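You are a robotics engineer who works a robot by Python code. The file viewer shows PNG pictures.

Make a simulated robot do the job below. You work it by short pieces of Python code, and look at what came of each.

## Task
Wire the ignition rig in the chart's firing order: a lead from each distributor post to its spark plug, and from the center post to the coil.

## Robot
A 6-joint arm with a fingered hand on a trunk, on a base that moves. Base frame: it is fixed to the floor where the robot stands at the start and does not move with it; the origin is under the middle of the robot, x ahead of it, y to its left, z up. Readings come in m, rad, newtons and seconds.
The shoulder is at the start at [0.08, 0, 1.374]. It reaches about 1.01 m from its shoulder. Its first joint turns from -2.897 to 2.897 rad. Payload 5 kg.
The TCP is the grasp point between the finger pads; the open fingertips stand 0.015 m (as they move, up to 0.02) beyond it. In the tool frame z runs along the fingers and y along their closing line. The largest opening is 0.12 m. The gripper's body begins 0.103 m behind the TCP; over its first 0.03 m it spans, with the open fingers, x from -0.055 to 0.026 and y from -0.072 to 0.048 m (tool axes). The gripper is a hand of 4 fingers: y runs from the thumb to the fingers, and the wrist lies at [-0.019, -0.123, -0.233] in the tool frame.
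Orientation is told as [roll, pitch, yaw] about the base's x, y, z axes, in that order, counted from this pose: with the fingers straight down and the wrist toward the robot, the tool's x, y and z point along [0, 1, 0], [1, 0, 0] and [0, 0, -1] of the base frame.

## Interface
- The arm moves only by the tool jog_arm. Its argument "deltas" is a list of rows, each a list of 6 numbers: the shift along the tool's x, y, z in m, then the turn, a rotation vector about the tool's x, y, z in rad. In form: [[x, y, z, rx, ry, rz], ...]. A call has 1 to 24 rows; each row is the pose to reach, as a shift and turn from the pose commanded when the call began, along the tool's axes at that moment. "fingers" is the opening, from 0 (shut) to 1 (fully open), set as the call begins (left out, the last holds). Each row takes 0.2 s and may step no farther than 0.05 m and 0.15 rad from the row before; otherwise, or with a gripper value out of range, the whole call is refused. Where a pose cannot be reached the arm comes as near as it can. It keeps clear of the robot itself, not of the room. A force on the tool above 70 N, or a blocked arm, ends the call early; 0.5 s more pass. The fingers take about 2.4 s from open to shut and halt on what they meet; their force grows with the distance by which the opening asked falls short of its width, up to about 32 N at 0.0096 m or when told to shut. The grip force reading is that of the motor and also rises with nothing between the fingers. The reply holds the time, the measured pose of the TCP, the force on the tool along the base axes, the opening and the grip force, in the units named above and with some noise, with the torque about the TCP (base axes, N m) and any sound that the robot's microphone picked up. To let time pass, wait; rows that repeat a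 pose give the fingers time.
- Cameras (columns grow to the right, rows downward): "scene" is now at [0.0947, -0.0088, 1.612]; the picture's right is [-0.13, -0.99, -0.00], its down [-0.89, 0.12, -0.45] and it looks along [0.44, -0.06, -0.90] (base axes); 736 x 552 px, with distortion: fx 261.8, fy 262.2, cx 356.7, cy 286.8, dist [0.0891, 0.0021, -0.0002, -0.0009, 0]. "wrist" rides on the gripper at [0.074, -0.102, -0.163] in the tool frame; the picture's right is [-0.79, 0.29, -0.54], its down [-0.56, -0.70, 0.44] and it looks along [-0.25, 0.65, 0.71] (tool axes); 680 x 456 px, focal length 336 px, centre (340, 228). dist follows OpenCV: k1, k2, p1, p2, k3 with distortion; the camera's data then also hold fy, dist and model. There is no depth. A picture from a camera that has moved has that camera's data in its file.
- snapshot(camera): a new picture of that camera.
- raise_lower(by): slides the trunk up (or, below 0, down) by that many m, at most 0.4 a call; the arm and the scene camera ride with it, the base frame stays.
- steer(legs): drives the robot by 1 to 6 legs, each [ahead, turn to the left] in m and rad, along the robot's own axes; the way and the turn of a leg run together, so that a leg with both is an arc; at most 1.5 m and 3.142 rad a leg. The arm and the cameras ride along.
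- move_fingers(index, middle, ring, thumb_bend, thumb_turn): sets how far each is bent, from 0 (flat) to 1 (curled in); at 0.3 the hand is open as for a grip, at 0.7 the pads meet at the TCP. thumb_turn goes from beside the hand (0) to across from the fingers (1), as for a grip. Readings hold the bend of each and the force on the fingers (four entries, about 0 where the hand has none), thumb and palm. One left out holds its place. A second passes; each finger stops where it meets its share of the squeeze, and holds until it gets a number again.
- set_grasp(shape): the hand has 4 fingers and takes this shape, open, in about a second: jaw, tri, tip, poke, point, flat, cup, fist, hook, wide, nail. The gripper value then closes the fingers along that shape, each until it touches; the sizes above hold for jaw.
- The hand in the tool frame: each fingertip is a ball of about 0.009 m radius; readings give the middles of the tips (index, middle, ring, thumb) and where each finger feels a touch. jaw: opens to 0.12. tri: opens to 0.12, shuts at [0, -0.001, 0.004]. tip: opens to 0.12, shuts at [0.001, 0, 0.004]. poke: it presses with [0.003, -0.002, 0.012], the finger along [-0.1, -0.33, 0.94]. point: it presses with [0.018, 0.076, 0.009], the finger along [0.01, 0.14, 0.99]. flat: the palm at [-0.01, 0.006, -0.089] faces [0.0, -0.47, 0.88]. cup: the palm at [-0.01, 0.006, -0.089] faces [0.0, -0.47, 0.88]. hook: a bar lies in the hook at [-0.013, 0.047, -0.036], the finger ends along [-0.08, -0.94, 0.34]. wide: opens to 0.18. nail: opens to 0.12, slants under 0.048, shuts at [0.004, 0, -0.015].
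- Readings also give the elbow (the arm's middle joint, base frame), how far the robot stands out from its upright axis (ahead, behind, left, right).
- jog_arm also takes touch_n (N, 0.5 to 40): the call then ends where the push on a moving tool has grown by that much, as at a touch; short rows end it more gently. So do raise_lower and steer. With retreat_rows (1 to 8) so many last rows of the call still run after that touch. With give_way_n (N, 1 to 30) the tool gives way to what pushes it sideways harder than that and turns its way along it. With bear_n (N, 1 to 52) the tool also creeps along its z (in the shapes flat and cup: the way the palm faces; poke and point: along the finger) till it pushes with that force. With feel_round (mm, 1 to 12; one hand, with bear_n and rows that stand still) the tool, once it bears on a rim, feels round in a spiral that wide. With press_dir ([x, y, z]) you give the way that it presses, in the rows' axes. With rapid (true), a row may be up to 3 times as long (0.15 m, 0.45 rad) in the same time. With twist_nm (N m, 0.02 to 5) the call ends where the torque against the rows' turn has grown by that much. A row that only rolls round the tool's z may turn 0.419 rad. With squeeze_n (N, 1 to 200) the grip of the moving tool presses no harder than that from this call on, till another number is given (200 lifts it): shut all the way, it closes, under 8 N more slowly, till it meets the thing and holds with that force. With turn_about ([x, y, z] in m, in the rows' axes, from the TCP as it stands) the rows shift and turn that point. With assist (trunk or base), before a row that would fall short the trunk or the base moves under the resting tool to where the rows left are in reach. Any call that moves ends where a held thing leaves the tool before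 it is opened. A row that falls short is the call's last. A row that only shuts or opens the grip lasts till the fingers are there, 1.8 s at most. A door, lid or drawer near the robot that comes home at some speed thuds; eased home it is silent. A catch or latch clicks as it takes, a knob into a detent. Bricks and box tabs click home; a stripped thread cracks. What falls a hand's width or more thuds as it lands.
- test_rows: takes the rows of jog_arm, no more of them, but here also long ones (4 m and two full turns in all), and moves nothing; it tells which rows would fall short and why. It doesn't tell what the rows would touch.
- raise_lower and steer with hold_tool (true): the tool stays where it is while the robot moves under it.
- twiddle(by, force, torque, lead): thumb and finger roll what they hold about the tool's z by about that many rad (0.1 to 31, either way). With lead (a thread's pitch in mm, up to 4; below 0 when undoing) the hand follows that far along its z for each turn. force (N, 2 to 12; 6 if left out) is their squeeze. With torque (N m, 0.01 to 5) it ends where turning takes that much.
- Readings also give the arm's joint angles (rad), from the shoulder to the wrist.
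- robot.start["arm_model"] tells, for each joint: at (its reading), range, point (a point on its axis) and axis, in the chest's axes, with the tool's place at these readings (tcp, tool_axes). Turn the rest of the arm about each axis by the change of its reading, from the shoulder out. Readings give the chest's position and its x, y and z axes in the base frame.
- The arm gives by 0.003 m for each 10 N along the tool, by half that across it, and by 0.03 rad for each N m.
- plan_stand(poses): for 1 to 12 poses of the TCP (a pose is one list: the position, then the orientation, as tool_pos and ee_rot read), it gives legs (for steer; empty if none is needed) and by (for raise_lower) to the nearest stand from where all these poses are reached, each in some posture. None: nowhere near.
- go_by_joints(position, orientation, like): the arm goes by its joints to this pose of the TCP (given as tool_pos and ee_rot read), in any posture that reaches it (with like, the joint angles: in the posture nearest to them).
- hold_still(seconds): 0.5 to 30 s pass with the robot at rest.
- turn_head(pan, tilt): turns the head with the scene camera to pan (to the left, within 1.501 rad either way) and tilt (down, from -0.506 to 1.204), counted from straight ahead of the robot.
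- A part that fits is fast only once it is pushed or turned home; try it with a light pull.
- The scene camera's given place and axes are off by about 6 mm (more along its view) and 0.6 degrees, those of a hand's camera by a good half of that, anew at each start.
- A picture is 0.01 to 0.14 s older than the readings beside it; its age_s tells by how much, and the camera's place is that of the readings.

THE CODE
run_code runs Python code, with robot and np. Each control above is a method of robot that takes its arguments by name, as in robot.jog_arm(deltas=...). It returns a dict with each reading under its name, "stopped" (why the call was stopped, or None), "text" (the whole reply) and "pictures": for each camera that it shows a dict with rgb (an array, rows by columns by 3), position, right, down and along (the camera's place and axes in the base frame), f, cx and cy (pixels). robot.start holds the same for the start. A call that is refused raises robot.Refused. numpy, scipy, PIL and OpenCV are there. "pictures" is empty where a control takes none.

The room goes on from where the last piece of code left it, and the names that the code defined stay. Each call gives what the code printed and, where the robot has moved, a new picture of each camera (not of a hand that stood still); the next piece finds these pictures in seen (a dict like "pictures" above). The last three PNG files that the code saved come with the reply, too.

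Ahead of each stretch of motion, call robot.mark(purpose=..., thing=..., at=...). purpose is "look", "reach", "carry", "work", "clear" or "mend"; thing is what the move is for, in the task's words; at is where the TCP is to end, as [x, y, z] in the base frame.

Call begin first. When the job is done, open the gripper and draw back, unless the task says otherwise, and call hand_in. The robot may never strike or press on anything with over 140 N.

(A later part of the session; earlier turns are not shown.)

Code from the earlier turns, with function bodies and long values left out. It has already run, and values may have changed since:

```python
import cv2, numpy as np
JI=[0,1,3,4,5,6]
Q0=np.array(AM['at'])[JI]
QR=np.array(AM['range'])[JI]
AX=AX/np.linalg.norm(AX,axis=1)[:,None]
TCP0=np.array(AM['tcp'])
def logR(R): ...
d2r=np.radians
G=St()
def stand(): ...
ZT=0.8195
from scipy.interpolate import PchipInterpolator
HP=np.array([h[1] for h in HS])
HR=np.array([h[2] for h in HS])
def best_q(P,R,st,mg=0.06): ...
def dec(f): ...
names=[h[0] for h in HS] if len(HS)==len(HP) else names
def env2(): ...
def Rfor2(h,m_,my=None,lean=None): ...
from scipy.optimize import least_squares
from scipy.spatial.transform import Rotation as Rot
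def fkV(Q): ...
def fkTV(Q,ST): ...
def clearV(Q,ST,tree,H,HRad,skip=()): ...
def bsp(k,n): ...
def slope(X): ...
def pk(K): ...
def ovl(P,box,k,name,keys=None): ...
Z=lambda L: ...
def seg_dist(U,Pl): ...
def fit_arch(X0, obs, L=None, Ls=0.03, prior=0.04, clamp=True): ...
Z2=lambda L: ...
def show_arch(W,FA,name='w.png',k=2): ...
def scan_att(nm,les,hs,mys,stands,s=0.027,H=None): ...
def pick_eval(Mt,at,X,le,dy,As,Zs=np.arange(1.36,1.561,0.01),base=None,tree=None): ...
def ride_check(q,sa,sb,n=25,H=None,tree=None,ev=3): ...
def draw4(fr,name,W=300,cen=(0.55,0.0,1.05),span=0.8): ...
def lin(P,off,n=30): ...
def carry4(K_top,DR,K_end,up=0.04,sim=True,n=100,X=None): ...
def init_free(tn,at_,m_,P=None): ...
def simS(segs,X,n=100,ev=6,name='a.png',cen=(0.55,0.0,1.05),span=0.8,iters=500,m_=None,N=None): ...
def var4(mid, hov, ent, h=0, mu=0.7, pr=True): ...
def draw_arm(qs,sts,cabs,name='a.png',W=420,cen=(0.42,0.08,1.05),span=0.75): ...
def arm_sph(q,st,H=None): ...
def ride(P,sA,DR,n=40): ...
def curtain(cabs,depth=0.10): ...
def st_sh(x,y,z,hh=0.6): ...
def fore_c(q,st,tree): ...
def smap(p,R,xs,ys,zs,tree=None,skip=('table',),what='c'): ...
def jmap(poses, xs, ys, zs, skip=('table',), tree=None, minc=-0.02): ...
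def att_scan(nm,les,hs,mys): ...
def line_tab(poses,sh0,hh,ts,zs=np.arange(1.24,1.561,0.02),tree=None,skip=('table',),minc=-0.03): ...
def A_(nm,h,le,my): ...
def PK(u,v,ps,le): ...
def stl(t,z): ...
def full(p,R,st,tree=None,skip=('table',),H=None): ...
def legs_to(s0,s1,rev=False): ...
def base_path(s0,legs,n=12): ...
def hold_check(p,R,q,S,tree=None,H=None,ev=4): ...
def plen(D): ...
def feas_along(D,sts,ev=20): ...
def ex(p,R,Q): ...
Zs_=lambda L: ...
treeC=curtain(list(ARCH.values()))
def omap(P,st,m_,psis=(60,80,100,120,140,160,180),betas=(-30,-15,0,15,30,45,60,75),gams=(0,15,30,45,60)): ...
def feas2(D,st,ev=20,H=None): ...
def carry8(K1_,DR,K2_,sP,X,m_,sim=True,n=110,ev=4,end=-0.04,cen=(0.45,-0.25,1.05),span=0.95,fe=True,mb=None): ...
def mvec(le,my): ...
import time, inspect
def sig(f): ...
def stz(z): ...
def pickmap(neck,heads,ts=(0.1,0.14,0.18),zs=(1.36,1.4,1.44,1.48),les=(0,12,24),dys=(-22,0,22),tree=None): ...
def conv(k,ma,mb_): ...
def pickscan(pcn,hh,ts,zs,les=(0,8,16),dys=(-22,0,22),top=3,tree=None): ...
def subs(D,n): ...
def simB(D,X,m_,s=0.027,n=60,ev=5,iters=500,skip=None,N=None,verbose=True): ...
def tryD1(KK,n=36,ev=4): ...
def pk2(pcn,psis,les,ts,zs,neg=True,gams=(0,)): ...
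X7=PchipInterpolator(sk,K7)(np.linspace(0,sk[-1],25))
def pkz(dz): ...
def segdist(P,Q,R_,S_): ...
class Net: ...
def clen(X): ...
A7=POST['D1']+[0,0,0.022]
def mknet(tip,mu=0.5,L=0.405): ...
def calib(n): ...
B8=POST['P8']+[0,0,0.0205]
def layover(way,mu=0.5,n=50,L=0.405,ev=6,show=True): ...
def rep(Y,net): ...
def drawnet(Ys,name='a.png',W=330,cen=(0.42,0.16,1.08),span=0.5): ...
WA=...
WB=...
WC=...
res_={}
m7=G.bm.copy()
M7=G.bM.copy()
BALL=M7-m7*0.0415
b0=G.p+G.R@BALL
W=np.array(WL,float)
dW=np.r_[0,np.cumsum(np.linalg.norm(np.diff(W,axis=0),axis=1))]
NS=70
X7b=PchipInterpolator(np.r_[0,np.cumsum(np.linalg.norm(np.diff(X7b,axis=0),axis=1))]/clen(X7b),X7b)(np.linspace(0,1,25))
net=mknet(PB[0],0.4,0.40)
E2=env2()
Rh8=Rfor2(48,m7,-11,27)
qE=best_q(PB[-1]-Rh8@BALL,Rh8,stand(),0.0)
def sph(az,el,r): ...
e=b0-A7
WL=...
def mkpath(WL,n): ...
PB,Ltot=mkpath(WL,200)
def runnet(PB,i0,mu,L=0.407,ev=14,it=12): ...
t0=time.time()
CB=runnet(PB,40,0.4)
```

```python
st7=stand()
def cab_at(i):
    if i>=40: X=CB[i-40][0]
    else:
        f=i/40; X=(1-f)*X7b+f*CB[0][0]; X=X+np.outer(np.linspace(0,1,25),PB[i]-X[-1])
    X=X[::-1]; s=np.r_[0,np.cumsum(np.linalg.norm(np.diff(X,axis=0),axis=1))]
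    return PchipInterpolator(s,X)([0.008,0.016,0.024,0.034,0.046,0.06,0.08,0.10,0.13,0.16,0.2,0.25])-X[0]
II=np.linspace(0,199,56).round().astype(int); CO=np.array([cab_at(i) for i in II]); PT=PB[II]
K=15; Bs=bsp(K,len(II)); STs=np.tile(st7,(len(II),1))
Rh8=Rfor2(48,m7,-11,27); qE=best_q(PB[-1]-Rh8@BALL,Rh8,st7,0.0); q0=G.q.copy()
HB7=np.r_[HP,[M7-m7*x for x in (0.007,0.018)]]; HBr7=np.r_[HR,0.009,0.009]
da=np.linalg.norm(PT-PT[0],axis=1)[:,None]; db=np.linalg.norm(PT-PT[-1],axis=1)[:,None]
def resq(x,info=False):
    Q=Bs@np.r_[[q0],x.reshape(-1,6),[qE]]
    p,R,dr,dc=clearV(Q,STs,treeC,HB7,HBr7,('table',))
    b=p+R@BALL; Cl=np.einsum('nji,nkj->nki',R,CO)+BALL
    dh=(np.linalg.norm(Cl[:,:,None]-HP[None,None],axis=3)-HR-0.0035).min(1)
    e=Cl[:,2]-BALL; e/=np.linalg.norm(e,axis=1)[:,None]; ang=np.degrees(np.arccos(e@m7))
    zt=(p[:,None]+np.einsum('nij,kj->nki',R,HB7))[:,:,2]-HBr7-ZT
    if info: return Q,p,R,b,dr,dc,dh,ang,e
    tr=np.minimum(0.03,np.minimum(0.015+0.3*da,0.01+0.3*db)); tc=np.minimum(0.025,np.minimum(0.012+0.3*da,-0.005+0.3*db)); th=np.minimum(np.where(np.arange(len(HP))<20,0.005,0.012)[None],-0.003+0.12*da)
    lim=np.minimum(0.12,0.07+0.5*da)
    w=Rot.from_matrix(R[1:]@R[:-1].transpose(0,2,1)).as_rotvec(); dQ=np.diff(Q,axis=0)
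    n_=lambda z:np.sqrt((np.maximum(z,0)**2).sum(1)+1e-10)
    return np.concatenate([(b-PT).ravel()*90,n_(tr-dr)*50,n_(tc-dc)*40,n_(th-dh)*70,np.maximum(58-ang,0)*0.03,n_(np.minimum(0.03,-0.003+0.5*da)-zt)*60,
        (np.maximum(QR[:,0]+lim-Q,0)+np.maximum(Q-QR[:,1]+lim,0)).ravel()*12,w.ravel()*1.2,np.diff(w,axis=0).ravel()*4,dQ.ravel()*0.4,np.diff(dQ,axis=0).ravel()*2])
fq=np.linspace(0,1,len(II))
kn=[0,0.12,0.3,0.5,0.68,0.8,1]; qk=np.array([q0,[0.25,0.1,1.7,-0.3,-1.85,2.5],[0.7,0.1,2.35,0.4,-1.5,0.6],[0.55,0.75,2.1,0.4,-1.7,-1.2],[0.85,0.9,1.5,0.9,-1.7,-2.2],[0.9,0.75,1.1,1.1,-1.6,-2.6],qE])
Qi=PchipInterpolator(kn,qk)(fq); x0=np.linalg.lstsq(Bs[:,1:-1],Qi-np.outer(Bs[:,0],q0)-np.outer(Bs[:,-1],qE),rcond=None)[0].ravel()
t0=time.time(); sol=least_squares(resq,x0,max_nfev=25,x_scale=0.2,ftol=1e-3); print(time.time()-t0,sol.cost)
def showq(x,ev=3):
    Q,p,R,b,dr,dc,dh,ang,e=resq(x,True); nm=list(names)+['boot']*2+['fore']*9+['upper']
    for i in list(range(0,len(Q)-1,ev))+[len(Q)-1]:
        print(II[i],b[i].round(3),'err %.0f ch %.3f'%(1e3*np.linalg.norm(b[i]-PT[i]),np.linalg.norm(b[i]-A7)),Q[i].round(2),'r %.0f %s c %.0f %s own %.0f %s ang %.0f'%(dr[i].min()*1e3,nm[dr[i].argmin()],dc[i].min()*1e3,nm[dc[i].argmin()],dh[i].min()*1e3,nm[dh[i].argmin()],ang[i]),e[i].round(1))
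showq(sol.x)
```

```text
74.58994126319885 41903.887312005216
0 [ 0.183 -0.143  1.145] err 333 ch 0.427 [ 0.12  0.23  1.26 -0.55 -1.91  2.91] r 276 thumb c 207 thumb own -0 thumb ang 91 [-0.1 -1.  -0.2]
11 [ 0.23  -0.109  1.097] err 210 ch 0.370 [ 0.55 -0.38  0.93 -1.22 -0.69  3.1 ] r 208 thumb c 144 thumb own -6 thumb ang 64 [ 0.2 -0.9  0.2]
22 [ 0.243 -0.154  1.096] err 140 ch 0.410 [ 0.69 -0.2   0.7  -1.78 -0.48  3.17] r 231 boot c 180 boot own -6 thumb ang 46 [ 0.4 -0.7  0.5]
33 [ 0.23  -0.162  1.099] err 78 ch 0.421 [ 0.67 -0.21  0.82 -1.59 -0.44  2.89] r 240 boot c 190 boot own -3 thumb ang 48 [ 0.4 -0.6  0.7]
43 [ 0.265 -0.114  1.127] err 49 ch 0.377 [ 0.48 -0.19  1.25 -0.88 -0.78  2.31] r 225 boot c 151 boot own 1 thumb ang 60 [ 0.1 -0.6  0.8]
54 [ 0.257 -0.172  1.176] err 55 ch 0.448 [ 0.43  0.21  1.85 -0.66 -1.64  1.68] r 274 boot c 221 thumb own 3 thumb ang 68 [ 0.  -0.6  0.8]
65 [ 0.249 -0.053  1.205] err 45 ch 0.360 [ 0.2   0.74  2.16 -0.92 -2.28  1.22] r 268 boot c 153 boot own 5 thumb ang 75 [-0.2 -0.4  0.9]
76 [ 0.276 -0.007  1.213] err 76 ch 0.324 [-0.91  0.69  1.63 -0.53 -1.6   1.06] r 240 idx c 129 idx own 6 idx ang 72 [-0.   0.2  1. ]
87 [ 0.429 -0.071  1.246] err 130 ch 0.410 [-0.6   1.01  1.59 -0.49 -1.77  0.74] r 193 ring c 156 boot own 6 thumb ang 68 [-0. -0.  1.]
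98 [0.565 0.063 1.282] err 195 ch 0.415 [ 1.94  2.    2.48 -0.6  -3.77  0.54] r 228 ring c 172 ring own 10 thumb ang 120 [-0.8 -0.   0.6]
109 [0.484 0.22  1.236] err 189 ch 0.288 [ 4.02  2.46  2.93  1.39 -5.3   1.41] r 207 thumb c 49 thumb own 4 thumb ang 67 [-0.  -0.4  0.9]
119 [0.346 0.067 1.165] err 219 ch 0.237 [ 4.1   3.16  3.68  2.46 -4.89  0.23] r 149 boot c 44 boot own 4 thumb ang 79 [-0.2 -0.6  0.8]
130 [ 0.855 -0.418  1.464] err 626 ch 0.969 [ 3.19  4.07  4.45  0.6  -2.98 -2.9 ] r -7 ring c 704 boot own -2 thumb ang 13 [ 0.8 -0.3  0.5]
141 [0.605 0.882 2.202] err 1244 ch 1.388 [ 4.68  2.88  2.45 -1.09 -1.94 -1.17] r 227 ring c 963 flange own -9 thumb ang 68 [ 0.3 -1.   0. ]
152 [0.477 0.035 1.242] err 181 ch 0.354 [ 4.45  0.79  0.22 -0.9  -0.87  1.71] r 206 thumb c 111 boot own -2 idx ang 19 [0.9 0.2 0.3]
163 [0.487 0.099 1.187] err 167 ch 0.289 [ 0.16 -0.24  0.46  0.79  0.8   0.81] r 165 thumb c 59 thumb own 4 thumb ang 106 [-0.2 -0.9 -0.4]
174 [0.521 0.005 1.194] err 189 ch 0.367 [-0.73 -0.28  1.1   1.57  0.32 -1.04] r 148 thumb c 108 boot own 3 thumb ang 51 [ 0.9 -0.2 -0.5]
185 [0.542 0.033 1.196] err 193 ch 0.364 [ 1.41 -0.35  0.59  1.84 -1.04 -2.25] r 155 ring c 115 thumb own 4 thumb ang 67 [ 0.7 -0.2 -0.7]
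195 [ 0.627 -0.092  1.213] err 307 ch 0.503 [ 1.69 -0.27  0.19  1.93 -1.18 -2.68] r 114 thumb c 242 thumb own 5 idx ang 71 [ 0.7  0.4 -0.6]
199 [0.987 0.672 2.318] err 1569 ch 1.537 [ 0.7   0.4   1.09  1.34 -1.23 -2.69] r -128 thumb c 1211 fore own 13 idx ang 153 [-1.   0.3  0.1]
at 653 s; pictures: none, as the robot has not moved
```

```python
import types
def gl(f,seen_=None):
    out=set(); 
    def rec(co):
        out.update(co.co_names)
        for k_ in co.co_consts:
            if isinstance(k_,types.CodeType): rec(k_)
    rec(f.__code__); return out
mine={'K','W','E2','e','Bs','II','CO','PT','kn','qk','fq','da','db','A7','B8','LK','M7','Y','CB','PB','WL','WA','WB','WC','NS','dW','net','Ltot','sph','rep','clen','calib','q0','qE','Qi','x0','sol','STs','X7','K7','V','A','Mo','Ne','Mg','TS','ZS','ZP','H0','Hn','Pw','KK','KA','X0','Xs','Lc','Kc','S1','S2','S3','S4','D','res','ax','sg','pin','Rn','subs','sig','conv','stz','off','tt','o','r','M','a','d','k0','m7','sk','hh','ii','zz','mm','L','Sa','cen'}
for n_,f in list(globals().items()):
    if isinstance(f,types.FunctionType) and not f.__code__.co_filename.startswith('/'):
        try: num=int(f.__code__.co_filename.replace('code',''))
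        except: continue
        if num<362:
            u=gl(f)&mine
            import dis
            g_=set()
            def rec2(co):
                for ins in dis.get_instructions(co):
                    if ins.opname=='LOAD_GLOBAL': g_.add(ins.argval)
                for k_ in co.co_consts:
                    if isinstance(k_,types.CodeType): rec2(k_)
            rec2(f.__code__); u&=g_
            if u: print(n_,f.__code__.co_filename,u)
print(dec(fkV)[:900])
```

```text
fk code4 {'PT'}
arch0 code62 {'NS'}
sim_path code63 {'NS'}
add_arch code73 {'NS'}
fkV code210 {'PT'}
carry4 code304 {'X0'}
var4 code312 {'Xs'}
(Q) n=len(Q); R=np.tile(np.eye(3),[n,1,1]); t=np.zeros([n,3]); pts=[]; L184:; i=next(range(6)); pts.append(((R@PT[i])+t)); Ri=Rot.from_rotvec(np.outer((Q[[:,i]]-Q0[i]),AX[i])).as_matrix(); t=(np.einsum('nij,nj->ni',R,(PT[i]-(Ri@PT[i])))+t); R=(R@Ri); goto 184; L514:; return [((R@TCP0)+t),(R@RT0),np.stack(pts,1)]
at 653 s; pictures: none, as the robot has not moved
```

```python
PTG=PT.copy()
am=robot.start['arm_model']; print(type(am), list(am.keys()) if isinstance(am,dict) else len(am)); print(str(am)[:900]); print(JI, AX, Q0, TCP0)
```

```text
<class 'dict'> ['at', 'range', 'point', 'axis', 'slides', 'tcp', 'tool_axes']
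{'at': [1.32331, 1.06657, 0.0, 1.23046, 0.69831, -2.00434, -0.92537], 'range': [[-2.86234, 2.86234], [-1.15192, 2.16421], [0.0, 0.0], [0.03491, 2.56563], [-2.86234, 2.86234], [-2.00713, 2.00713], [-3.00197, 3.00197]], 'point': [[0.0799, 0.0004, 0.1051], [0.0799, 0.0003, 0.0001], [0.1061, -0.1034, -0.0589], [0.1718, -0.3634, -0.1626], [0.198, -0.4672, -0.1193], [0.2404, -0.6347, 0.0342], [0.2825, -0.6347, -0.0217]], 'axis': [[0.0001, -0.0002, -1.0], [-0.9695, -0.2449, 0.0], [0.0, 0.0, 0.0], [-0.9695, -0.2449, 0.0], [0.1831, -0.7247, 0.6643], [-0.638, -0.6017, -0.4805], [0.6018, -0.0003, -0.7986]], 'slides': [False, False, False, False, False, False, False], 'tcp': [0.3633, -0.6153, -0.1988], 'tool_axes': [[0.0001, 1.0, -0.0004], [1.0, -0.0001, 0.0], [0.0, -0.0004, -1.0]]}
[0, 1, 3, 4, 5, 6] [[ 0.0001 -0.0002 -1.    ]
 [-0.9695 -0.2449  0.    ]
 [-0.9695 -0.2449  0.    ]
 [ 0.1831 -0.7247  0.6643]
 [-0.638  -0.6017 -0.4805]
 [ 0.6018 -0.0003 -0.7986]] [ 1.3233  1.0666  1.2305  0.6983 -2.0043 -0.9254] [ 0.3633 -0.6153 -0.1988]
at 653 s; pictures: none, as the robot has not moved
```

```python
PT=np.array(am['point'])[JI]; NS=24 if False else NS
p_,R_,_=fkTV(G.q[None],np.array([stand()])); print((p_[0]-G.p).round(4),np.degrees(np.linalg.norm(logR(R_[0].T@G.R))).round(2), best_q(G.p,G.R,stand(),0.0)-G.q)
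def resq(x,info=False):
    Q=Bs@np.r_[[q0],x.reshape(-1,6),[qE]]
    p,R,dr,dc=clearV(Q,STs,treeC,HB7,HBr7,('table',))
    b=p+R@BALL; Cl=np.einsum('nji,nkj->nki',R,CO)+BALL
    dh=(np.linalg.norm(Cl[:,:,None]-HP[None,None],axis=3)-HR-0.0035).min(1)
    e=Cl[:,2]-BALL; e/=np.linalg.norm(e,axis=1)[:,None]; ang=np.degrees(np.arccos(e@m7))
    zt=(p[:,None]+np.einsum('nij,kj->nki',R,HB7))[:,:,2]-HBr7-ZT
    if info: return Q,p,R,b,dr,dc,dh,ang,e
    tr=np.minimum(0.03,np.minimum(0.015+0.3*da,0.01+0.3*db)); tc=np.minimum(0.025,np.minimum(0.012+0.3*da,-0.005+0.3*db)); th=np.minimum(np.where(np.arange(len(HP))<20,0.004,0.012)[None],-0.004+0.06*da)
    lim=np.minimum(0.12,0.07+0.5*da)
    w=Rot.from_matrix(R[1:]@R[:-1].transpose(0,2,1)).as_rotvec(); dQ=np.diff(Q,axis=0)
    n_=lambda z:np.sqrt((np.maximum(z,0)**2).sum(1)+1e-10)
    return np.concatenate([(b-PTG).ravel()*90,n_(tr-dr)*50,n_(tc-dc)*40,n_(th-dh)*70,np.maximum(58-ang,0)*0.03,n_(np.minimum(0.03,-0.003+0.5*da)-zt)*60,
        (np.maximum(QR[:,0]+lim-Q,0)+np.maximum(Q-QR[:,1]+lim,0)).ravel()*12,w.ravel()*1.2,np.diff(w,axis=0).ravel()*4,dQ.ravel()*0.4,np.diff(dQ,axis=0).ravel()*2])
def showq(x,ev=3):
    Q,p,R,b,dr,dc,dh,ang,e=resq(x,True); nm=list(names)+['boot']*2+['fore']*9+['upper']
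    for i in list(range(0,len(Q)-1,ev))+[len(Q)-1]:
        print(II[i],b[i].round(3),'err %.0f ch %.3f'%(1e3*np.linalg.norm(b[i]-PTG[i]),np.linalg.norm(b[i]-A7)),Q[i].round(2),'r %.0f %s c %.0f %s own %.0f %s ang %.0f'%(dr[i].min()*1e3,nm[dr[i].argmin()],dc[i].min()*1e3,nm[dc[i].argmin()],dh[i].min()*1e3,nm[dh[i].argmin()],ang[i]),e[i].round(1))
qE=best_q(PB[-1]-Rh8@BALL,Rh8,st7,0.0)
t0=time.time(); sol=least_squares(resq,x0,max_nfev=22,x_scale=0.2,ftol=1e-3); print(time.time()-t0,sol.cost); showq(sol.x)
```

```text
[ 0.0001 -0.0004  0.0028] 0.3 [ 0.0011  0.0038 -0.0119  0.0051  0.0052  0.0032]
69.38661170005798 18.355722670330284
0 [ 0.272 -0.094  0.831] err 3 ch 0.379 [ 0.12  0.23  1.26 -0.55 -1.91  2.91] r 36 thumb c 32 fore own -0 thumb ang 91 [-0.1 -1.  -0.2]
11 [ 0.261 -0.122  0.888] err 2 ch 0.384 [ 0.32  0.01  1.82 -0.31 -1.9   2.52] r 102 thumb c 113 fore own 0 thumb ang 83 [-0.1 -0.9  0.4]
22 [ 0.252 -0.139  0.954] err 2 ch 0.387 [ 0.56 -0.09  2.13  0.   -1.88  2.11] r 158 boot c 152 thumb own 2 thumb ang 66 [ 0.  -0.6  0.8]
33 [ 0.248 -0.145  1.023] err 2 ch 0.391 [ 0.78 -0.11  2.29  0.31 -1.89  1.67] r 185 boot c 160 boot own 5 thumb ang 55 [ 0.2 -0.1  1. ]
43 [ 0.249 -0.138  1.09 ] err 2 ch 0.392 [ 0.91 -0.09  2.39  0.56 -1.86  1.28] r 216 idx c 162 boot own 5 idx ang 63 [0.1 0.2 1. ]
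54 [ 0.256 -0.12   1.157] err 2 ch 0.393 [ 0.96 -0.02  2.43  0.78 -1.8   0.93] r 246 idx c 177 boot own 6 idx ang 78 [-0.1  0.4  0.9]
65 [ 0.27  -0.091  1.218] err 1 ch 0.395 [ 0.94  0.12  2.39  0.99 -1.76  0.58] r 261 ring c 190 idx own 8 idx ang 89 [-0.3  0.3  0.9]
76 [ 0.295 -0.055  1.27 ] err 1 ch 0.396 [ 0.88  0.33  2.23  1.19 -1.77  0.17] r 285 palm c 204 ring own 9 thumb ang 91 [-0.4  0.1  0.9]
87 [ 0.331 -0.014  1.309] err 2 ch 0.395 [ 0.76  0.55  2.1   1.16 -1.85 -0.32] r 317 boot c 207 boot own 6 thumb ang 71 [-0.1 -0.1  1. ]
98 [0.379 0.029 1.336] err 3 ch 0.397 [ 0.61  0.68  2.08  0.86 -1.89 -0.92] r 306 boot c 187 boot own 4 thumb ang 38 [0.5 0.  0.9]
109 [0.437 0.071 1.342] err 1 ch 0.396 [ 0.49  0.61  2.07  0.54 -1.61 -1.62] r 296 boot c 174 boot own -4 idx ang 28 [0.9 0.3 0.2]
119 [0.493 0.092 1.326] err 1 ch 0.397 [ 0.43  0.51  1.96  0.38 -1.16 -1.95] r 258 cam c 135 idx own 1 idx ang 53 [ 0.8  0.4 -0.3]
130 [0.553 0.101 1.285] err 3 ch 0.395 [ 0.44  0.5   1.72  0.42 -0.76 -1.73] r 206 cam c 109 cam own 5 thumb ang 57 [ 0.8  0.1 -0.5]
141 [0.6   0.098 1.237] err 2 ch 0.396 [ 0.48  0.53  1.49  0.57 -0.52 -1.48] r 181 fore c 58 cam own 4 thumb ang 58 [ 0.8 -0.1 -0.6]
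152 [0.634 0.096 1.171] err 3 ch 0.390 [ 0.55  0.61  1.23  0.86 -0.51 -1.32] r 113 fore c 52 cam own 3 thumb ang 52 [ 0.8 -0.2 -0.5]
163 [0.631 0.096 1.11 ] err 6 ch 0.367 [ 0.62  0.69  0.99  1.14 -0.68 -1.4 ] r 56 fore c 67 cam own 4 thumb ang 55 [ 0.8 -0.1 -0.5]
174 [0.602 0.087 1.04 ] err 4 ch 0.331 [ 0.56  0.55  1.07  0.96 -0.66 -2.21] r 55 idx c 41 idx own -7 mid ang 120 [-0.1  0.3 -0.9]
185 [0.544 0.071 1.011] err 6 ch 0.289 [ 0.53  0.37  1.27  0.81 -0.69 -2.91] r 40 cam c 29 palm own 6 ring ang 158 [-0.8 -0.2 -0.5]
195 [0.484 0.055 0.981] err 3 ch 0.255 [ 0.67  0.37  1.2   1.2  -1.08 -2.74] r 31 idx c 1 idx own 11 ring ang 171 [-1.   0.2 -0.2]
199 [0.463 0.053 0.975] err 0 ch 0.243 [ 0.7   0.4   1.09  1.34 -1.23 -2.69] r 25 boot c -12 idx own 13 idx ang 153 [-1.   0.3  0.1]
at 653 s; pictures: none, as the robot has not moved
```

```python
n7=np.array([-m7[2],0,m7[0]]); n7/=np.linalg.norm(n7)
def mkres(Bs,q0,qE,PTG,CO,STs,amin=42,ends=(True,True)):
    da=np.linalg.norm(PTG-PTG[0],axis=1)[:,None]+(0 if ends[0] else 1); db=np.linalg.norm(PTG-PTG[-1],axis=1)[:,None]+(0 if ends[1] else 1)
    def resq(x,info=False):
        Q=Bs@np.r_[[q0],x.reshape(-1,6),[qE]]
        p,R,dr,dc=clearV(Q,STs,treeC,HB7,HBr7,('table',))
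        b=p+R@BALL; Cl=np.einsum('nji,nkj->nki',R,CO)+BALL
        dh=(np.linalg.norm(Cl[:,:,None]-HP[None,None],axis=3)-HR-0.0035).min(1)
        e=Cl[:,2]-BALL; e/=np.linalg.norm(e,axis=1)[:,None]; ps=e@m7; ph=e@n7; ang=np.degrees(np.arccos(ps))
        zt=(p[:,None]+np.einsum('nij,kj->nki',R,HB7))[:,:,2]-HBr7-ZT
        if info: return Q,p,R,b,dr,dc,dh,ang,e
        tr=np.minimum(0.03,np.minimum(0.015+0.3*da,0.01+0.3*db)); tc=np.minimum(0.025,np.minimum(0.012+0.3*da,-0.012+0.3*db)); th=np.minimum(np.where(np.arange(len(HP))<20,0.001,0.010)[None],-0.004+0.06*da)
        lim=np.minimum(0.11,0.07+0.5*da)
        w=Rot.from_matrix(R[1:]@R[:-1].transpose(0,2,1)).as_rotvec(); dQ=np.diff(Q,axis=0)
        n_=lambda z:np.sqrt((np.maximum(z,0)**2).sum(1)+1e-10)
        return np.concatenate([(b-PTG).ravel()*90,n_(tr-dr)*50,n_(tc-dc)*40,n_(th-dh)*60,np.maximum(amin-ang,0)*0.06,np.maximum(60-ang,0)*0.008,np.maximum(-0.2+0.8*np.maximum(ps,0)-ph,0)*4,n_(np.minimum(0.03,-0.003+0.5*da)-zt)*60,
            (np.maximum(QR[:,0]+lim-Q,0)+np.maximum(Q-QR[:,1]+lim,0)).ravel()*12,w.ravel()*0.8,np.diff(w,axis=0).ravel()*3,dQ.ravel()*0.3,np.diff(dQ,axis=0).ravel()*1.5])
    return resq
resq=mkres(Bs,q0,qE,PTG,CO,STs)
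kn=np.array([0,22,43,65,87,109,130,152,174,199])/199
qk=np.array([q0,[0.56,-0.09,2.13,0,-1.88,2.1],[0.91,-0.09,2.39,0.56,-1.86,0.6],[0.94,0.12,2.39,0.9,-1.8,-1.0],[0.8,0.6,2.1,0.9,-1.88,-2.0],[0.85,0.95,1.7,0.9,-1.88,-2.3],[0.95,1.0,1.3,1.1,-1.8,-2.6],[0.95,0.9,1.0,1.25,-1.6,-2.8],[0.85,0.65,1.0,1.2,-1.4,-2.7],qE])
Qi=PchipInterpolator(kn,qk)(fq); x0=np.linalg.lstsq(Bs[:,1:-1],Qi-np.outer(Bs[:,0],q0)-np.outer(Bs[:,-1],qE),rcond=None)[0].ravel()
t0=time.time(); sol=least_squares(resq,x0,max_nfev=24,x_scale=0.2,ftol=1e-3); print(time.time()-t0,sol.cost); showq(sol.x)
```

```text
62.90417408943176 17.340190652023956
0 [ 0.272 -0.094  0.831] err 3 ch 0.379 [ 0.12  0.23  1.26 -0.55 -1.91  2.91] r 36 thumb c 32 fore own -0 thumb ang 91 [-0.1 -1.  -0.2]
11 [ 0.261 -0.122  0.888] err 2 ch 0.384 [ 0.25  0.02  1.79 -0.42 -1.9   2.57] r 101 thumb c 104 fore own -0 thumb ang 84 [-0.1 -1.   0.3]
22 [ 0.252 -0.139  0.954] err 2 ch 0.388 [ 0.44 -0.1   2.13 -0.19 -1.88  2.15] r 160 boot c 149 thumb own 1 thumb ang 67 [ 0.  -0.7  0.7]
33 [ 0.248 -0.145  1.023] err 2 ch 0.391 [ 0.67 -0.11  2.33  0.11 -1.9   1.67] r 184 boot c 159 boot own 4 thumb ang 53 [ 0.2 -0.3  0.9]
43 [ 0.249 -0.138  1.09 ] err 2 ch 0.392 [ 0.84 -0.08  2.43  0.42 -1.88  1.23] r 216 boot c 160 boot own 5 idx ang 57 [0.2 0.2 1. ]
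54 [ 0.257 -0.12   1.157] err 2 ch 0.394 [ 0.9   0.03  2.46  0.68 -1.88  0.87] r 248 idx c 174 boot own 5 idx ang 71 [0.  0.4 0.9]
65 [ 0.27  -0.091  1.218] err 2 ch 0.395 [ 0.88  0.19  2.43  0.86 -1.89  0.58] r 266 ring c 188 idx own 7 idx ang 81 [-0.2  0.3  0.9]
76 [ 0.295 -0.055  1.269] err 1 ch 0.395 [ 0.83  0.33  2.34  0.99 -1.82  0.32] r 287 ring c 201 idx own 8 idx ang 85 [-0.3  0.1  1. ]
87 [ 0.331 -0.014  1.31 ] err 2 ch 0.396 [ 0.78  0.48  2.18  1.07 -1.74  0.07] r 309 ring c 211 idx own 7 thumb ang 83 [-0.3 -0.1  1. ]
98 [0.378 0.03  1.335] err 3 ch 0.396 [ 0.71  0.67  1.9   1.13 -1.76 -0.2 ] r 307 fore c 205 thumb own 6 thumb ang 77 [-0.2 -0.2  1. ]
109 [0.437 0.069 1.343] err 2 ch 0.398 [ 0.66  0.93  1.39  1.2  -1.84 -0.63] r 288 fore c 199 thumb own 5 thumb ang 64 [ 0.  -0.3  1. ]
119 [0.493 0.094 1.325] err 2 ch 0.395 [ 0.61  1.17  0.9   1.05 -1.92 -1.41] r 254 fore c 167 boot own 4 idx ang 39 [0.5 0.1 0.9]
130 [0.554 0.1   1.286] err 3 ch 0.396 [ 0.57  1.32  0.58  0.7  -1.86 -2.39] r 236 fore c 141 idx own -6 idx ang 61 [0.5 0.8 0.4]
141 [0.599 0.099 1.236] err 3 ch 0.394 [ 0.57  1.39  0.28  0.59 -1.59 -2.83] r 213 idx c 126 idx own -1 idx ang 89 [0.1 1.  0. ]
152 [0.632 0.095 1.173] err 1 ch 0.390 [ 0.6   1.28  0.31  0.64 -1.38 -2.89] r 169 cam c 112 idx own -2 mid ang 103 [ 0.   0.9 -0.3]
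163 [0.629 0.094 1.108] err 5 ch 0.365 [ 0.58  0.94  0.79  0.59 -1.28 -2.93] r 94 cam c 75 ring own -7 ring ang 132 [-0.4  0.6 -0.7]
174 [0.601 0.09  1.044] err 3 ch 0.329 [ 0.5   0.57  1.15  0.41 -0.85 -2.92] r 37 cam c 43 palm own -3 ring ang 146 [-0.6 -0.2 -0.8]
185 [0.546 0.067 1.008] err 3 ch 0.292 [ 0.48  0.34  1.3   0.55 -0.58 -2.89] r 42 ring c 19 flange own 9 thumb ang 145 [-0.8 -0.5 -0.4]
195 [0.484 0.061 0.984] err 5 ch 0.250 [ 0.64  0.34  1.25  1.18 -1.01 -2.79] r 27 idx c -3 palm own 12 mid ang 169 [-1.   0.1 -0.2]
199 [0.463 0.053 0.975] err 0 ch 0.243 [ 0.7   0.4   1.09  1.34 -1.23 -2.69] r 25 boot c -12 idx own 13 idx ang 153 [-1.   0.3  0.1]
at 653 s; pictures: none, as the robot has not moved
```

```python
Qp=resq(sol.x,True)[0]
q7t=PchipInterpolator([0,22,40,58,76,92,120,199],[2.91,2.1,0.9,-0.6,-1.9,-2.5,-2.7,-2.69])(II)
Qi=Qp.copy(); Qi[:,5]=q7t
for i,ii_ in enumerate(II):
    if 100<ii_<185: Qi[i,:5]=[np.interp(ii_,[100,130,152,174,185],v) for v in ([0.72,0.8,0.85,0.8,0.7],[0.7,1.05,0.95,0.65,0.45],[1.9,1.2,0.95,1.0,1.15],[1.1,1.0,1.1,1.1,1.15],[-1.85,-1.85,-1.65,-1.45,-1.3])]
x0=np.linalg.lstsq(Bs[:,1:-1],Qi-np.outer(Bs[:,0],q0)-np.outer(Bs[:,-1],qE),rcond=None)[0].ravel()
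def res2(x):
    Q=Bs@np.r_[[q0],x.reshape(-1,6),[qE]]
    return np.r_[resq(x),(Q[:,5]-q7t)*np.where((II>60)&(II<120),1.0,0.0),np.maximum(0.6-Q[:,2],0)*8,np.maximum(0.95-Q[:,3],0)*np.where(II>140,2.0,0),np.maximum(Q[:,4]+1.2,0)*np.where(II>140,3.0,0)]
t0=time.time(); sol2=least_squares(res2,x0,max_nfev=24,x_scale=0.2,ftol=1e-3); print(time.time()-t0,sol2.cost); showq(sol2.x)
```

```text
46.03106951713562 22.717603061093122
0 [ 0.272 -0.094  0.831] err 3 ch 0.379 [ 0.12  0.23  1.26 -0.55 -1.91  2.91] r 36 thumb c 32 fore own -0 thumb ang 91 [-0.1 -1.  -0.2]
11 [ 0.261 -0.122  0.888] err 2 ch 0.384 [ 0.32  0.01  1.82 -0.31 -1.9   2.48] r 102 thumb c 114 fore own -0 thumb ang 81 [-0.1 -0.9  0.4]
22 [ 0.252 -0.139  0.955] err 2 ch 0.387 [ 0.57 -0.1   2.13 -0.01 -1.86  1.92] r 155 boot c 152 thumb own 0 thumb ang 57 [ 0.2 -0.6  0.8]
33 [ 0.248 -0.145  1.023] err 2 ch 0.391 [ 0.8  -0.11  2.28  0.33 -1.84  1.22] r 180 boot c 153 boot own 5 thumb ang 42 [ 0.4 -0.   0.9]
43 [ 0.249 -0.138  1.09 ] err 2 ch 0.393 [ 0.93 -0.07  2.36  0.66 -1.78  0.44] r 219 idx c 165 idx own 2 idx ang 58 [0.3 0.4 0.9]
54 [ 0.257 -0.119  1.157] err 2 ch 0.393 [ 0.96  0.03  2.4   0.96 -1.77 -0.35] r 256 idx c 174 idx own 5 idx ang 68 [0.1 0.4 0.9]
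65 [ 0.27  -0.091  1.218] err 2 ch 0.395 [ 0.91  0.17  2.41  1.14 -1.84 -1.12] r 278 boot c 188 idx own 4 idx ang 56 [0.3 0.3 0.9]
76 [ 0.294 -0.055  1.269] err 1 ch 0.395 [ 0.78  0.28  2.45  1.02 -1.89 -1.88] r 295 boot c 188 boot own -3 idx ang 48 [0.5 0.5 0.7]
87 [ 0.331 -0.014  1.31 ] err 1 ch 0.396 [ 0.6   0.38  2.45  0.69 -1.9  -2.46] r 292 boot c 183 idx own -5 idx ang 70 [0.4 0.9 0.3]
98 [0.379 0.03  1.336] err 2 ch 0.396 [ 0.45  0.51  2.32  0.37 -1.89 -2.76] r 292 idx c 171 idx own -1 idx ang 87 [0.1 1.  0.1]
109 [0.435 0.07  1.343] err 3 ch 0.397 [ 0.42  0.67  2.07  0.32 -1.9  -2.8 ] r 290 fore c 162 idx own 0 idx ang 92 [ 0.1  1.  -0. ]
119 [0.496 0.093 1.325] err 4 ch 0.397 [ 0.48  0.84  1.69  0.47 -1.9  -2.8 ] r 271 idx c 154 idx own -0 idx ang 91 [ 0.1  1.  -0. ]
130 [0.551 0.099 1.286] err 1 ch 0.395 [ 0.57  0.99  1.24  0.65 -1.83 -2.87] r 240 idx c 135 idx own 0 idx ang 93 [ 0.1  1.  -0. ]
141 [0.602 0.1   1.235] err 1 ch 0.396 [ 0.63  1.1   0.8   0.8  -1.62 -2.89] r 198 cam c 122 idx own -1 idx ang 93 [ 0.1  1.  -0.1]
152 [0.63  0.094 1.173] err 3 ch 0.389 [ 0.65  1.11  0.56  0.87 -1.39 -2.89] r 125 cam c 106 idx own -1 mid ang 99 [ 0.1  0.9 -0.3]
163 [0.628 0.094 1.108] err 6 ch 0.364 [ 0.63  0.97  0.66  0.8  -1.26 -2.92] r 65 cam c 82 ring own -6 mid ang 123 [-0.2  0.7 -0.7]
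174 [0.6   0.091 1.046] err 4 ch 0.328 [ 0.56  0.69  1.01  0.6  -1.09 -2.93] r 16 cam c 51 ring own -10 ring ang 150 [-0.6  0.1 -0.8]
185 [0.544 0.069 1.008] err 2 ch 0.289 [ 0.56  0.47  1.25  0.66 -1.04 -2.9 ] r 30 cam c 34 palm own 3 ring ang 154 [-0.8 -0.3 -0.6]
195 [0.486 0.056 0.985] err 2 ch 0.255 [ 0.68  0.43  1.14  1.18 -1.2  -2.79] r 34 cam c 4 idx own 11 mid ang 172 [-1.   0.1 -0.3]
199 [0.463 0.053 0.975] err 0 ch 0.243 [ 0.7   0.4   1.09  1.34 -1.23 -2.69] r 25 boot c -12 idx own 13 idx ang 153 [-1.   0.3  0.1]
at 653 s; pictures: none, as the robot has not moved
```

```python
def scan_i(i,st,top=2):
    Cc=cab_at(i); res=[]
    for h_ in (55,70,85,100,115):
        for le in (10,25,40,55,70):
            for my_ in (-45,-30,-15,0,15):
                R=Rfor2(h_,m7,my_,le); p=PB[i]-R@BALL; q=best_q(p,R,st,0.1)
                if q is None or q[5]>0 or q[2]<0.55: continue
                _,_,dr,dc=clearV(q[None],np.array([st]),treeC,HB7,HBr7,('table',))
                Cl=Cc@R+BALL; dh=(np.linalg.norm(Cl[:,None]-HP[None],axis=2)-HR-0.0035).min(0); e=Cl[2]-BALL; e/=np.linalg.norm(e)
                res.append((min(dh.min(),0.004)*3+min(dr.min(),0.03)+min(dc.min(),0.02)+0.01*min(e@n7+0.1,0),h_,le,my_,dr.min()*1e3,dc.min()*1e3,dh.min()*1e3,names[dh.argmin()],np.degrees(np.arccos(e@m7)),str(e.round(1)),str(q.round(2))))
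    res.sort(key=lambda x:-x[0])
    for b in res[:top]: print(i,'z %.2f'%st[3],'%.3f h %d le %d my %d r %.0f c %.0f own %.0f %s ang %.0f %s %s'%b)
for i in (145,155,165,175,185):
    for z in (1.485,1.40): scan_i(i,stz(z))
```

```text
145 z 1.49 0.055 h 55 le 40 my -45 r 78 c 123 own 3 idx ang 32 [ 1.   0.  -0.1] [ 0.7   0.82  0.86  1.59 -1.08 -2.06]
145 z 1.49 0.053 h 55 le 70 my -30 r 177 c 121 own 1 thumb ang 15 [ 1.  -0.1  0.1] [ 0.66  0.9   0.98  1.02 -1.19 -1.37]
145 z 1.40 0.055 h 55 le 40 my -45 r 78 c 123 own 3 idx ang 32 [ 1.   0.  -0.1] [ 0.7   0.85  1.05  1.47 -1.09 -1.81]
145 z 1.40 0.053 h 55 le 70 my -30 r 169 c 121 own 1 thumb ang 15 [ 1.  -0.1  0.1] [ 0.66  0.98  1.08  0.97 -1.28 -1.21]
155 z 1.49 0.055 h 55 le 55 my -45 r 44 c 120 own 3 idx ang 39 [ 1.   0.1 -0.3] [ 0.7   0.88  0.63  1.56 -1.01 -2.03]
155 z 1.49 0.054 h 55 le 70 my -30 r 119 c 119 own 3 idx ang 31 [ 1.   0.1 -0.1] [ 0.67  0.96  0.69  1.12 -1.09 -1.6 ]
155 z 1.40 0.055 h 55 le 55 my -45 r 44 c 120 own 3 idx ang 39 [ 1.   0.1 -0.3] [ 0.7   0.86  0.91  1.4  -1.03 -1.72]
155 z 1.40 0.054 h 55 le 70 my -30 r 116 c 119 own 3 idx ang 31 [ 1.   0.1 -0.1] [ 0.67  0.99  0.88  1.03 -1.19 -1.38]
165 z 1.49 0.029 h 55 le 70 my -45 r 4 c 99 own 5 idx ang 55 [ 0.9  0.1 -0.5] [ 0.67  0.81  0.63  1.54 -0.87 -1.9 ]
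165 z 1.40 0.055 h 55 le 70 my -30 r 55 c 98 own 4 idx ang 54 [ 0.9  0.2 -0.5] [ 0.67  0.92  0.83  1.07 -1.13 -1.5 ]
165 z 1.40 0.051 h 55 le 55 my -30 r 37 c 89 own 2 idx ang 65 [ 0.7  0.5 -0.5] [ 0.69  0.99  0.64  1.26 -1.19 -1.94]
175 z 1.49 0.032 h 55 le 70 my -30 r 8 c 66 own 6 idx ang 78 [ 0.6  0.4 -0.7] [ 0.67  0.81  0.64  1.22 -1.   -1.8 ]
175 z 1.49 0.020 h 55 le 70 my -45 r -5 c 73 own 5 idx ang 76 [ 0.6  0.4 -0.7] [ 0.67  0.7   0.68  1.59 -0.87 -1.97]
175 z 1.40 0.032 h 55 le 70 my -30 r 8 c 66 own 6 idx ang 78 [ 0.6  0.4 -0.7] [ 0.67  0.78  0.96  1.08 -1.12 -1.51]
175 z 1.40 0.020 h 55 le 70 my -45 r -5 c 73 own 5 idx ang 76 [ 0.6  0.4 -0.7] [ 0.67  0.65  1.03  1.35 -0.9  -1.59]
185 z 1.49 0.018 h 55 le 70 my -15 r 22 c 47 own -6 idx ang 105 [ 0.2  0.5 -0.9] [ 0.66  0.84  0.64  0.96 -1.28 -1.89]
185 z 1.49 0.007 h 55 le 70 my -45 r 22 c 56 own -9 idx ang 96 [ 0.3  0.6 -0.7] [ 0.67  0.51  0.92  1.55 -0.87 -1.91]
185 z 1.40 0.018 h 55 le 70 my -15 r 22 c 47 own -6 idx ang 105 [ 0.2  0.5 -0.9] [ 0.66  0.81  0.94  0.92 -1.44 -1.67]
185 z 1.40 0.007 h 55 le 70 my -45 r 22 c 56 own -9 idx ang 96 [ 0.3  0.6 -0.7] [ 0.67  0.48  1.22  1.33 -0.91 -1.56]
at 653 s; pictures: none, as the robot has not moved
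```

```python
def sta(dr_,z=None): return (st7[0]+dr_*np.cos(st7[2]),st7[1]+dr_*np.sin(st7[2]),st7[2],st7[3] if z is None else z)
def scan_i(i,st,top=1):
    Cc=cab_at(i); res=[]
    for h_ in (55,70,85,100,115):
        for le in (20,32,44,56,68):
            for my_ in (-30,-15,0,15):
                R=Rfor2(h_,m7,my_,le); p=PB[i]-R@BALL; q=best_q(p,R,st,0.1)
                if q is None or q[5]>0 or q[2]<0.55: continue
                _,_,dr,dc=clearV(q[None],np.array([st]),treeC,HB7,HBr7,('table',))
                Cl=Cc@R+BALL; dh=(np.linalg.norm(Cl[:,None]-HP[None],axis=2)-HR-0.0035).min(0); e=Cl[2]-BALL; e/=np.linalg.norm(e)
                res.append((min(dh.min(),0.004)*3+min(dr.min(),0.03)+min(dc.min(),0.02)+0.05*min(e@n7+0.2-0.8*max(e@m7,0),0),h_,le,my_,dr.min()*1e3,dc.min()*1e3,dh.min()*1e3,names[dh.argmin()],np.degrees(np.arccos(e@m7)),str(e.round(1)),str(q.round(2))))
    res.sort(key=lambda x:-x[0])
    for b in res[:top]: print(i,'%.3f h %d le %d my %d r %.0f c %.0f own %.0f %s ang %.0f %s %s'%b)
for dr_ in (0.1,0.16):
    print(dr_,best_q(*A_('P8',45,30,-13),sta(dr_),0.0))
    for i in (124,140,155,165,175,185,192): scan_i(i,sta(dr_))
```

```text
0.1 [ 0.8368  0.1571  1.313   1.3317 -1.2988 -2.6657]
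124 0.046 h 85 le 68 my -30 r 224 c 148 own 2 thumb ang 20 [ 0.7 -0.1  0.7] [ 0.77  0.85  1.39  1.35 -1.85 -1.3 ]
140 0.022 h 85 le 68 my -30 r 171 c 128 own -2 idx ang 20 [0.9 0.2 0.5] [ 0.79  1.    0.87  1.26 -1.77 -1.68]
155 0.049 h 55 le 44 my 15 r 148 c 112 own 0 idx ang 97 [ 0.1  1.  -0.2] [ 0.73  1.03  0.75  0.82 -1.76 -2.76]
165 0.024 h 55 le 44 my 0 r 52 c 86 own -3 mid ang 98 [ 0.2  0.9 -0.5] [ 0.76  0.94  0.68  0.98 -1.6  -2.58]
175 0.016 h 55 le 56 my 15 r 76 c 68 own -6 ring ang 132 [-0.4  0.6 -0.7] [ 0.68  0.97  0.62  0.64 -1.72 -2.85]
185 -0.000 h 70 le 44 my 0 r 13 c 67 own -8 ring ang 146 [-0.6  0.5 -0.7] [ 0.78  0.79  0.71  0.95 -1.77 -2.83]
192 0.014 h 55 le 32 my 15 r -13 c 28 own 2 ring ang 168 [-0.8  0.  -0.5] [ 0.79  0.43  1.28  0.98 -1.65 -2.9 ]
0.16 [ 0.9488  0.0588  1.4354  1.3226 -1.413  -2.6693]
124 0.034 h 70 le 68 my -30 r 216 c 144 own 0 thumb ang 15 [ 0.8 -0.2  0.6] [ 0.85  0.66  1.8   1.27 -1.78 -1.05]
140 0.022 h 85 le 68 my -30 r 169 c 128 own -2 idx ang 20 [0.9 0.2 0.5] [ 0.85  0.86  1.14  1.32 -1.86 -1.56]
155 0.046 h 55 le 32 my 15 r 113 c 108 own 0 mid ang 98 [ 0.1  1.  -0.3] [ 0.83  0.77  1.17  1.01 -1.81 -2.73]
165 0.039 h 70 le 44 my 0 r 96 c 98 own -2 mid ang 104 [-0.   0.9 -0.3] [ 0.82  0.98  0.59  0.96 -1.84 -2.8 ]
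175 0.027 h 70 le 44 my 0 r 52 c 79 own -5 mid ang 126 [-0.3  0.8 -0.6] [ 0.83  0.82  0.75  0.96 -1.85 -2.81]
185 -0.000 h 70 le 44 my 0 r 13 c 67 own -8 ring ang 146 [-0.6  0.5 -0.7] [ 0.85  0.63  1.02  0.97 -1.91 -2.75]
192 0.014 h 55 le 32 my 15 r -13 c 28 own 2 ring ang 168 [-0.8  0.  -0.5] [ 0.87  0.32  1.45  0.99 -1.75 -2.89]
at 653 s; pictures: none, as the robot has not moved
```

```python
DRv=0.11; J1=np.array([0.452,0.04,1.319]); J2=J1+DRv*np.array([np.cos(st7[2]),np.sin(st7[2]),0])
WLa=[b0,sph(-97.5,-20,0.383),sph(-99,-4,0.389),sph(-99,16,0.393),sph(-95,37,0.395),sph(-78,50,0.396),J1]
WLb=[J2,(0.578,0.115,1.268),(0.63,0.10,1.16),(0.607,0.092,1.058),(0.535,0.066,1.003),(0.463,0.053,0.975)]
PA_,La=mkpath(WLa,110); PBb,Lb=mkpath(WLb,80); PJ=np.linspace(J1,J2,20)[1:-1]
PB=np.r_[PA_,PJ,PBb]; ch=np.linalg.norm(PB-A7,axis=1); print(La,Lb,len(PB),ch.max(),ch[105:135:4].round(3))
for mu,L_ in ((0.15,0.412),(0.6,0.412),(0.4,0.405)):
    print(mu,L_); CB=runnet(PB,40,mu,L=L_,ev=500 if mu!=0.4 else 20,it=10)
```

```text
0.6672016664117271 0.47998740862725464 208 0.39692376346321195 [0.396 0.397 0.393 0.39  0.389 0.389 0.39  0.391]
0.15 0.412
40 [ 0.248 -0.142  1.063] chord 0.392 exit 81/-34 bow 0.057 tilt 180 mid [0.278 0.041 0.978] T 37 moved [4, 3, 3, 4, 4]
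207 [0.463 0.053 0.975] chord 0.244 exit 56/58 bow 0.143 tilt 27 mid [0.446 0.176 1.118] T -57 moved [32, 14, 23, 52, 20]
[0.447 0.051 0.929] chord 0.247 exit 39/65 bow 0.142 tilt 23 mid [0.444 0.149 1.093] T -56 moved [35, 16, 25, 53, 22]
0.6 0.412
40 [ 0.248 -0.142  1.063] chord 0.392 exit 81/-34 bow 0.057 tilt 180 mid [0.278 0.041 0.978] T 37 moved [4, 3, 4, 3, 5]
207 [0.463 0.053 0.975] chord 0.244 exit 56/79 bow 0.144 tilt 11 mid [0.421 0.147 1.131] T -62 moved [24, 13, 17, 57, 18]
[0.447 0.051 0.929] chord 0.247 exit 43/63 bow 0.141 tilt 25 mid [0.446 0.153 1.092] T -47 moved [36, 19, 25, 61, 25]
0.4 0.405
40 [ 0.248 -0.142  1.063] chord 0.392 exit 81/-29 bow 0.046 tilt 180 mid [0.278 0.042 0.989] T 49 moved [4, 3, 3, 4, 4]
60 [ 0.26  -0.109  1.181] chord 0.394 exit 82/-45 bow 0.043 tilt -180 mid [0.282 0.047 1.056] T 59 moved [18, 4, 10, 41, 6]
80 [ 0.308 -0.049  1.276] chord 0.396 exit 90/-60 bow 0.039 tilt 180 mid [0.309 0.069 1.113] T 57 moved [21, 6, 13, 46, 10]
100 [0.403 0.014 1.318] chord 0.395 exit 121/-68 bow 0.040 tilt -168 mid [0.36  0.096 1.138] T 45 moved [27, 9, 16, 49, 14]
120 [0.489 0.092 1.319] chord 0.389 exit 176/-62 bow 0.050 tilt -124 mid [0.39  0.12  1.146] T 18 moved [41, 15, 23, 53, 20]
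140 [0.572 0.116 1.274] chord 0.394 exit 176/-42 bow 0.041 tilt -84 mid [0.421 0.143 1.143] T 27 moved [52, 21, 29, 57, 25]
160 [0.629 0.101 1.168] chord 0.383 exit 171/-11 bow 0.056 tilt -41 mid [0.437 0.145 1.125] T -12 moved [57, 25, 33, 60, 29]
180 [0.602 0.09  1.051] chord 0.331 exit 174/32 bow 0.102 tilt -23 mid [0.424 0.137 1.122] T -60 moved [39, 17, 25, 56, 23]
200 [0.502 0.059 0.989] chord 0.265 exit 148/75 bow 0.134 tilt -3 mid [0.409 0.137 1.131] T -73 moved [24, 9, 18, 55, 18]
207 [0.463 0.053 0.975] chord 0.244 exit 59/59 bow 0.140 tilt 26 mid [0.443 0.174 1.116] T -60 moved [32, 17, 24, 58, 23]
[0.447 0.051 0.929] chord 0.247 exit 45/64 bow 0.138 tilt 23 mid [0.443 0.15  1.09 ] T -39 moved [37, 17, 27, 59, 26]
at 653 s; pictures: none, as the robot has not moved
```

```python
IA=np.linspace(0,109,33).round().astype(int); IB=np.linspace(128,207,25).round().astype(int); II=np.r_[IA,IB]
def blk(nA,nB):
    Ba,Bb=bsp(9,nA),bsp(8,nB); B_=np.zeros((nA+nB,16)); B_[:nA,:9]=Ba; B_[nA:,8:]=Bb; return B_
Bs=blk(len(IA),len(IB)); sB7=sta(DRv); STs=np.r_[np.tile(st7,(len(IA),1)),np.tile(sB7,(len(IB),1))]
CO=np.array([cab_at(i) for i in II]); PTG=PB[II]
Rh8=Rfor2(48,m7,-10,28); qE=best_q(PB[-1]-Rh8@BALL,Rh8,sB7,0.0); print(qE)
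resq=mkres(Bs,q0,qE,PTG,CO,STs)
ki=[0,22,43,65,87,109,128,145,162,178,192,207]
qk=np.array([q0,[0.57,-0.1,2.13,0,-1.86,1.92],[0.93,-0.07,2.36,0.66,-1.78,0.3],[0.91,0.17,2.41,1.14,-1.84,-1.3],[0.6,0.38,2.4,0.6,-1.9,-2.55],[0.52,0.65,2.0,0.45,-1.9,-2.8],[0.52,0.65,2.0,0.45,-1.9,-2.8],[0.66,0.9,1.3,0.7,-1.85,-2.8],[0.73,1.0,0.8,0.85,-1.75,-2.75],[0.76,0.8,0.8,0.95,-1.62,-2.7],[0.78,0.45,1.2,1.1,-1.55,-2.75],qE])
Qi=PchipInterpolator(ki,qk)(II); q7t=Qi[:,5].copy()
x0=np.linalg.lstsq(Bs[:,1:-1],Qi-np.outer(Bs[:,0],q0)-np.outer(Bs[:,-1],qE),rcond=None)[0].ravel()
def res2(x):
    Q=Bs@np.r_[[q0],x.reshape(-1,6),[qE]]
    return np.r_[resq(x),(Q[:,5]-q7t)*np.where((II>55)&(II<110),0.8,0.0),np.maximum(0.65-Q[:,2],0)*8,(Q[:,3:5]-Qi[:,3:5]).ravel()*np.repeat(np.where(II>165,3.0,0),2)]
t0=time.time(); sol2=least_squares(res2,x0,max_nfev=24,x_scale=0.2,ftol=1e-3); print(time.time()-t0,sol2.cost); showq(sol2.x)
```

```text
[ 0.8583  0.1866  1.4185  1.2937 -1.4182 -2.6162]
42.450217485427856 20.057069845157557
0 [ 0.272 -0.094  0.831] err 3 ch 0.379 [ 0.12  0.23  1.26 -0.55 -1.91  2.91] r 36 thumb c 32 fore own -0 thumb ang 91 [-0.1 -1.  -0.2]
10 [ 0.262 -0.12   0.885] err 2 ch 0.384 [ 0.4  -0.    1.84 -0.18 -1.86  2.42] r 99 thumb c 130 fore own -0 thumb ang 79 [-0.1 -0.9  0.4]
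20 [ 0.253 -0.137  0.943] err 2 ch 0.387 [ 0.69 -0.09  2.07  0.18 -1.84  1.85] r 144 boot c 154 thumb own 1 thumb ang 54 [ 0.2 -0.5  0.8]
31 [ 0.249 -0.144  1.006] err 3 ch 0.390 [ 0.89 -0.11  2.19  0.49 -1.8   1.15] r 173 boot c 152 boot own 4 idx ang 42 [0.5 0.1 0.9]
41 [ 0.248 -0.142  1.068] err 1 ch 0.393 [ 0.98 -0.06  2.26  0.73 -1.8   0.42] r 207 idx c 163 idx own 1 idx ang 58 [0.3 0.5 0.8]
51 [ 0.252 -0.129  1.13 ] err 0 ch 0.393 [ 0.96  0.04  2.34  0.93 -1.85 -0.3 ] r 241 idx c 167 idx own 3 idx ang 71 [0.1 0.5 0.8]
61 [ 0.262 -0.106  1.188] err 2 ch 0.394 [ 0.92  0.13  2.4   1.08 -1.89 -1.03] r 267 boot c 185 idx own 4 idx ang 65 [0.1 0.4 0.9]
72 [ 0.28  -0.076  1.241] err 3 ch 0.395 [ 0.85  0.22  2.45  1.1  -1.9  -1.75] r 285 boot c 186 boot own -1 idx ang 51 [0.4 0.5 0.8]
82 [ 0.316 -0.043  1.283] err 1 ch 0.395 [ 0.72  0.31  2.46  0.87 -1.9  -2.38] r 279 boot c 181 idx own -4 idx ang 65 [0.4 0.8 0.5]
92 [ 0.361 -0.01   1.31 ] err 1 ch 0.396 [ 0.62  0.42  2.36  0.66 -1.9  -2.78] r 276 boot c 170 idx own -1 idx ang 84 [0.1 1.  0.3]
102 [0.415 0.021 1.319] err 2 ch 0.395 [ 0.62  0.57  2.12  0.71 -1.9  -2.88] r 266 idx c 157 idx own 0 idx ang 88 [0.1 1.  0.2]
128 [0.516 0.13  1.319] err 0 ch 0.389 [ 0.63  0.69  1.9   0.78 -1.91 -2.89] r 241 fore c 128 idx own -2 idx ang 94 [ 0.1  1.  -0.2]
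138 [0.562 0.119 1.282] err 1 ch 0.392 [ 0.71  0.78  1.55  0.95 -1.9  -2.89] r 228 idx c 122 idx own -1 idx ang 93 [ 0.1  1.  -0.1]
148 [0.602 0.109 1.24 ] err 3 ch 0.395 [ 0.76  0.92  1.13  1.02 -1.91 -2.89] r 196 cam c 122 idx own -1 idx ang 90 [ 0.1  1.  -0. ]
158 [0.627 0.102 1.181] err 1 ch 0.387 [ 0.75  1.02  0.81  0.91 -1.85 -2.89] r 165 fore c 115 idx own 2 idx ang 97 [ 0.   1.  -0.1]
168 [0.626 0.097 1.123] err 6 ch 0.366 [ 0.77  1.    0.63  0.96 -1.74 -2.89] r 105 cam c 99 idx own -2 mid ang 107 [-0.1  0.9 -0.3]
177 [0.61  0.095 1.064] err 3 ch 0.338 [ 0.77  0.83  0.81  0.93 -1.66 -2.91] r 55 cam c 80 ring own -4 ring ang 128 [-0.3  0.7 -0.6]
187 [0.57  0.08  1.026] err 4 ch 0.305 [ 0.71  0.54  1.32  0.69 -1.61 -2.92] r 8 cam c 56 ring own -6 ring ang 154 [-0.7  0.2 -0.7]
197 [0.515 0.064 0.999] err 6 ch 0.270 [ 0.76  0.26  1.54  0.89 -1.39 -2.85] r 25 cam c 20 palm own 3 ring ang 164 [-0.8 -0.1 -0.5]
207 [0.463 0.053 0.975] err 0 ch 0.243 [ 0.86  0.19  1.42  1.29 -1.42 -2.62] r 25 boot c -12 idx own 12 idx ang 153 [-1.   0.3  0.1]
at 653 s; pictures: none, as the robot has not moved
```

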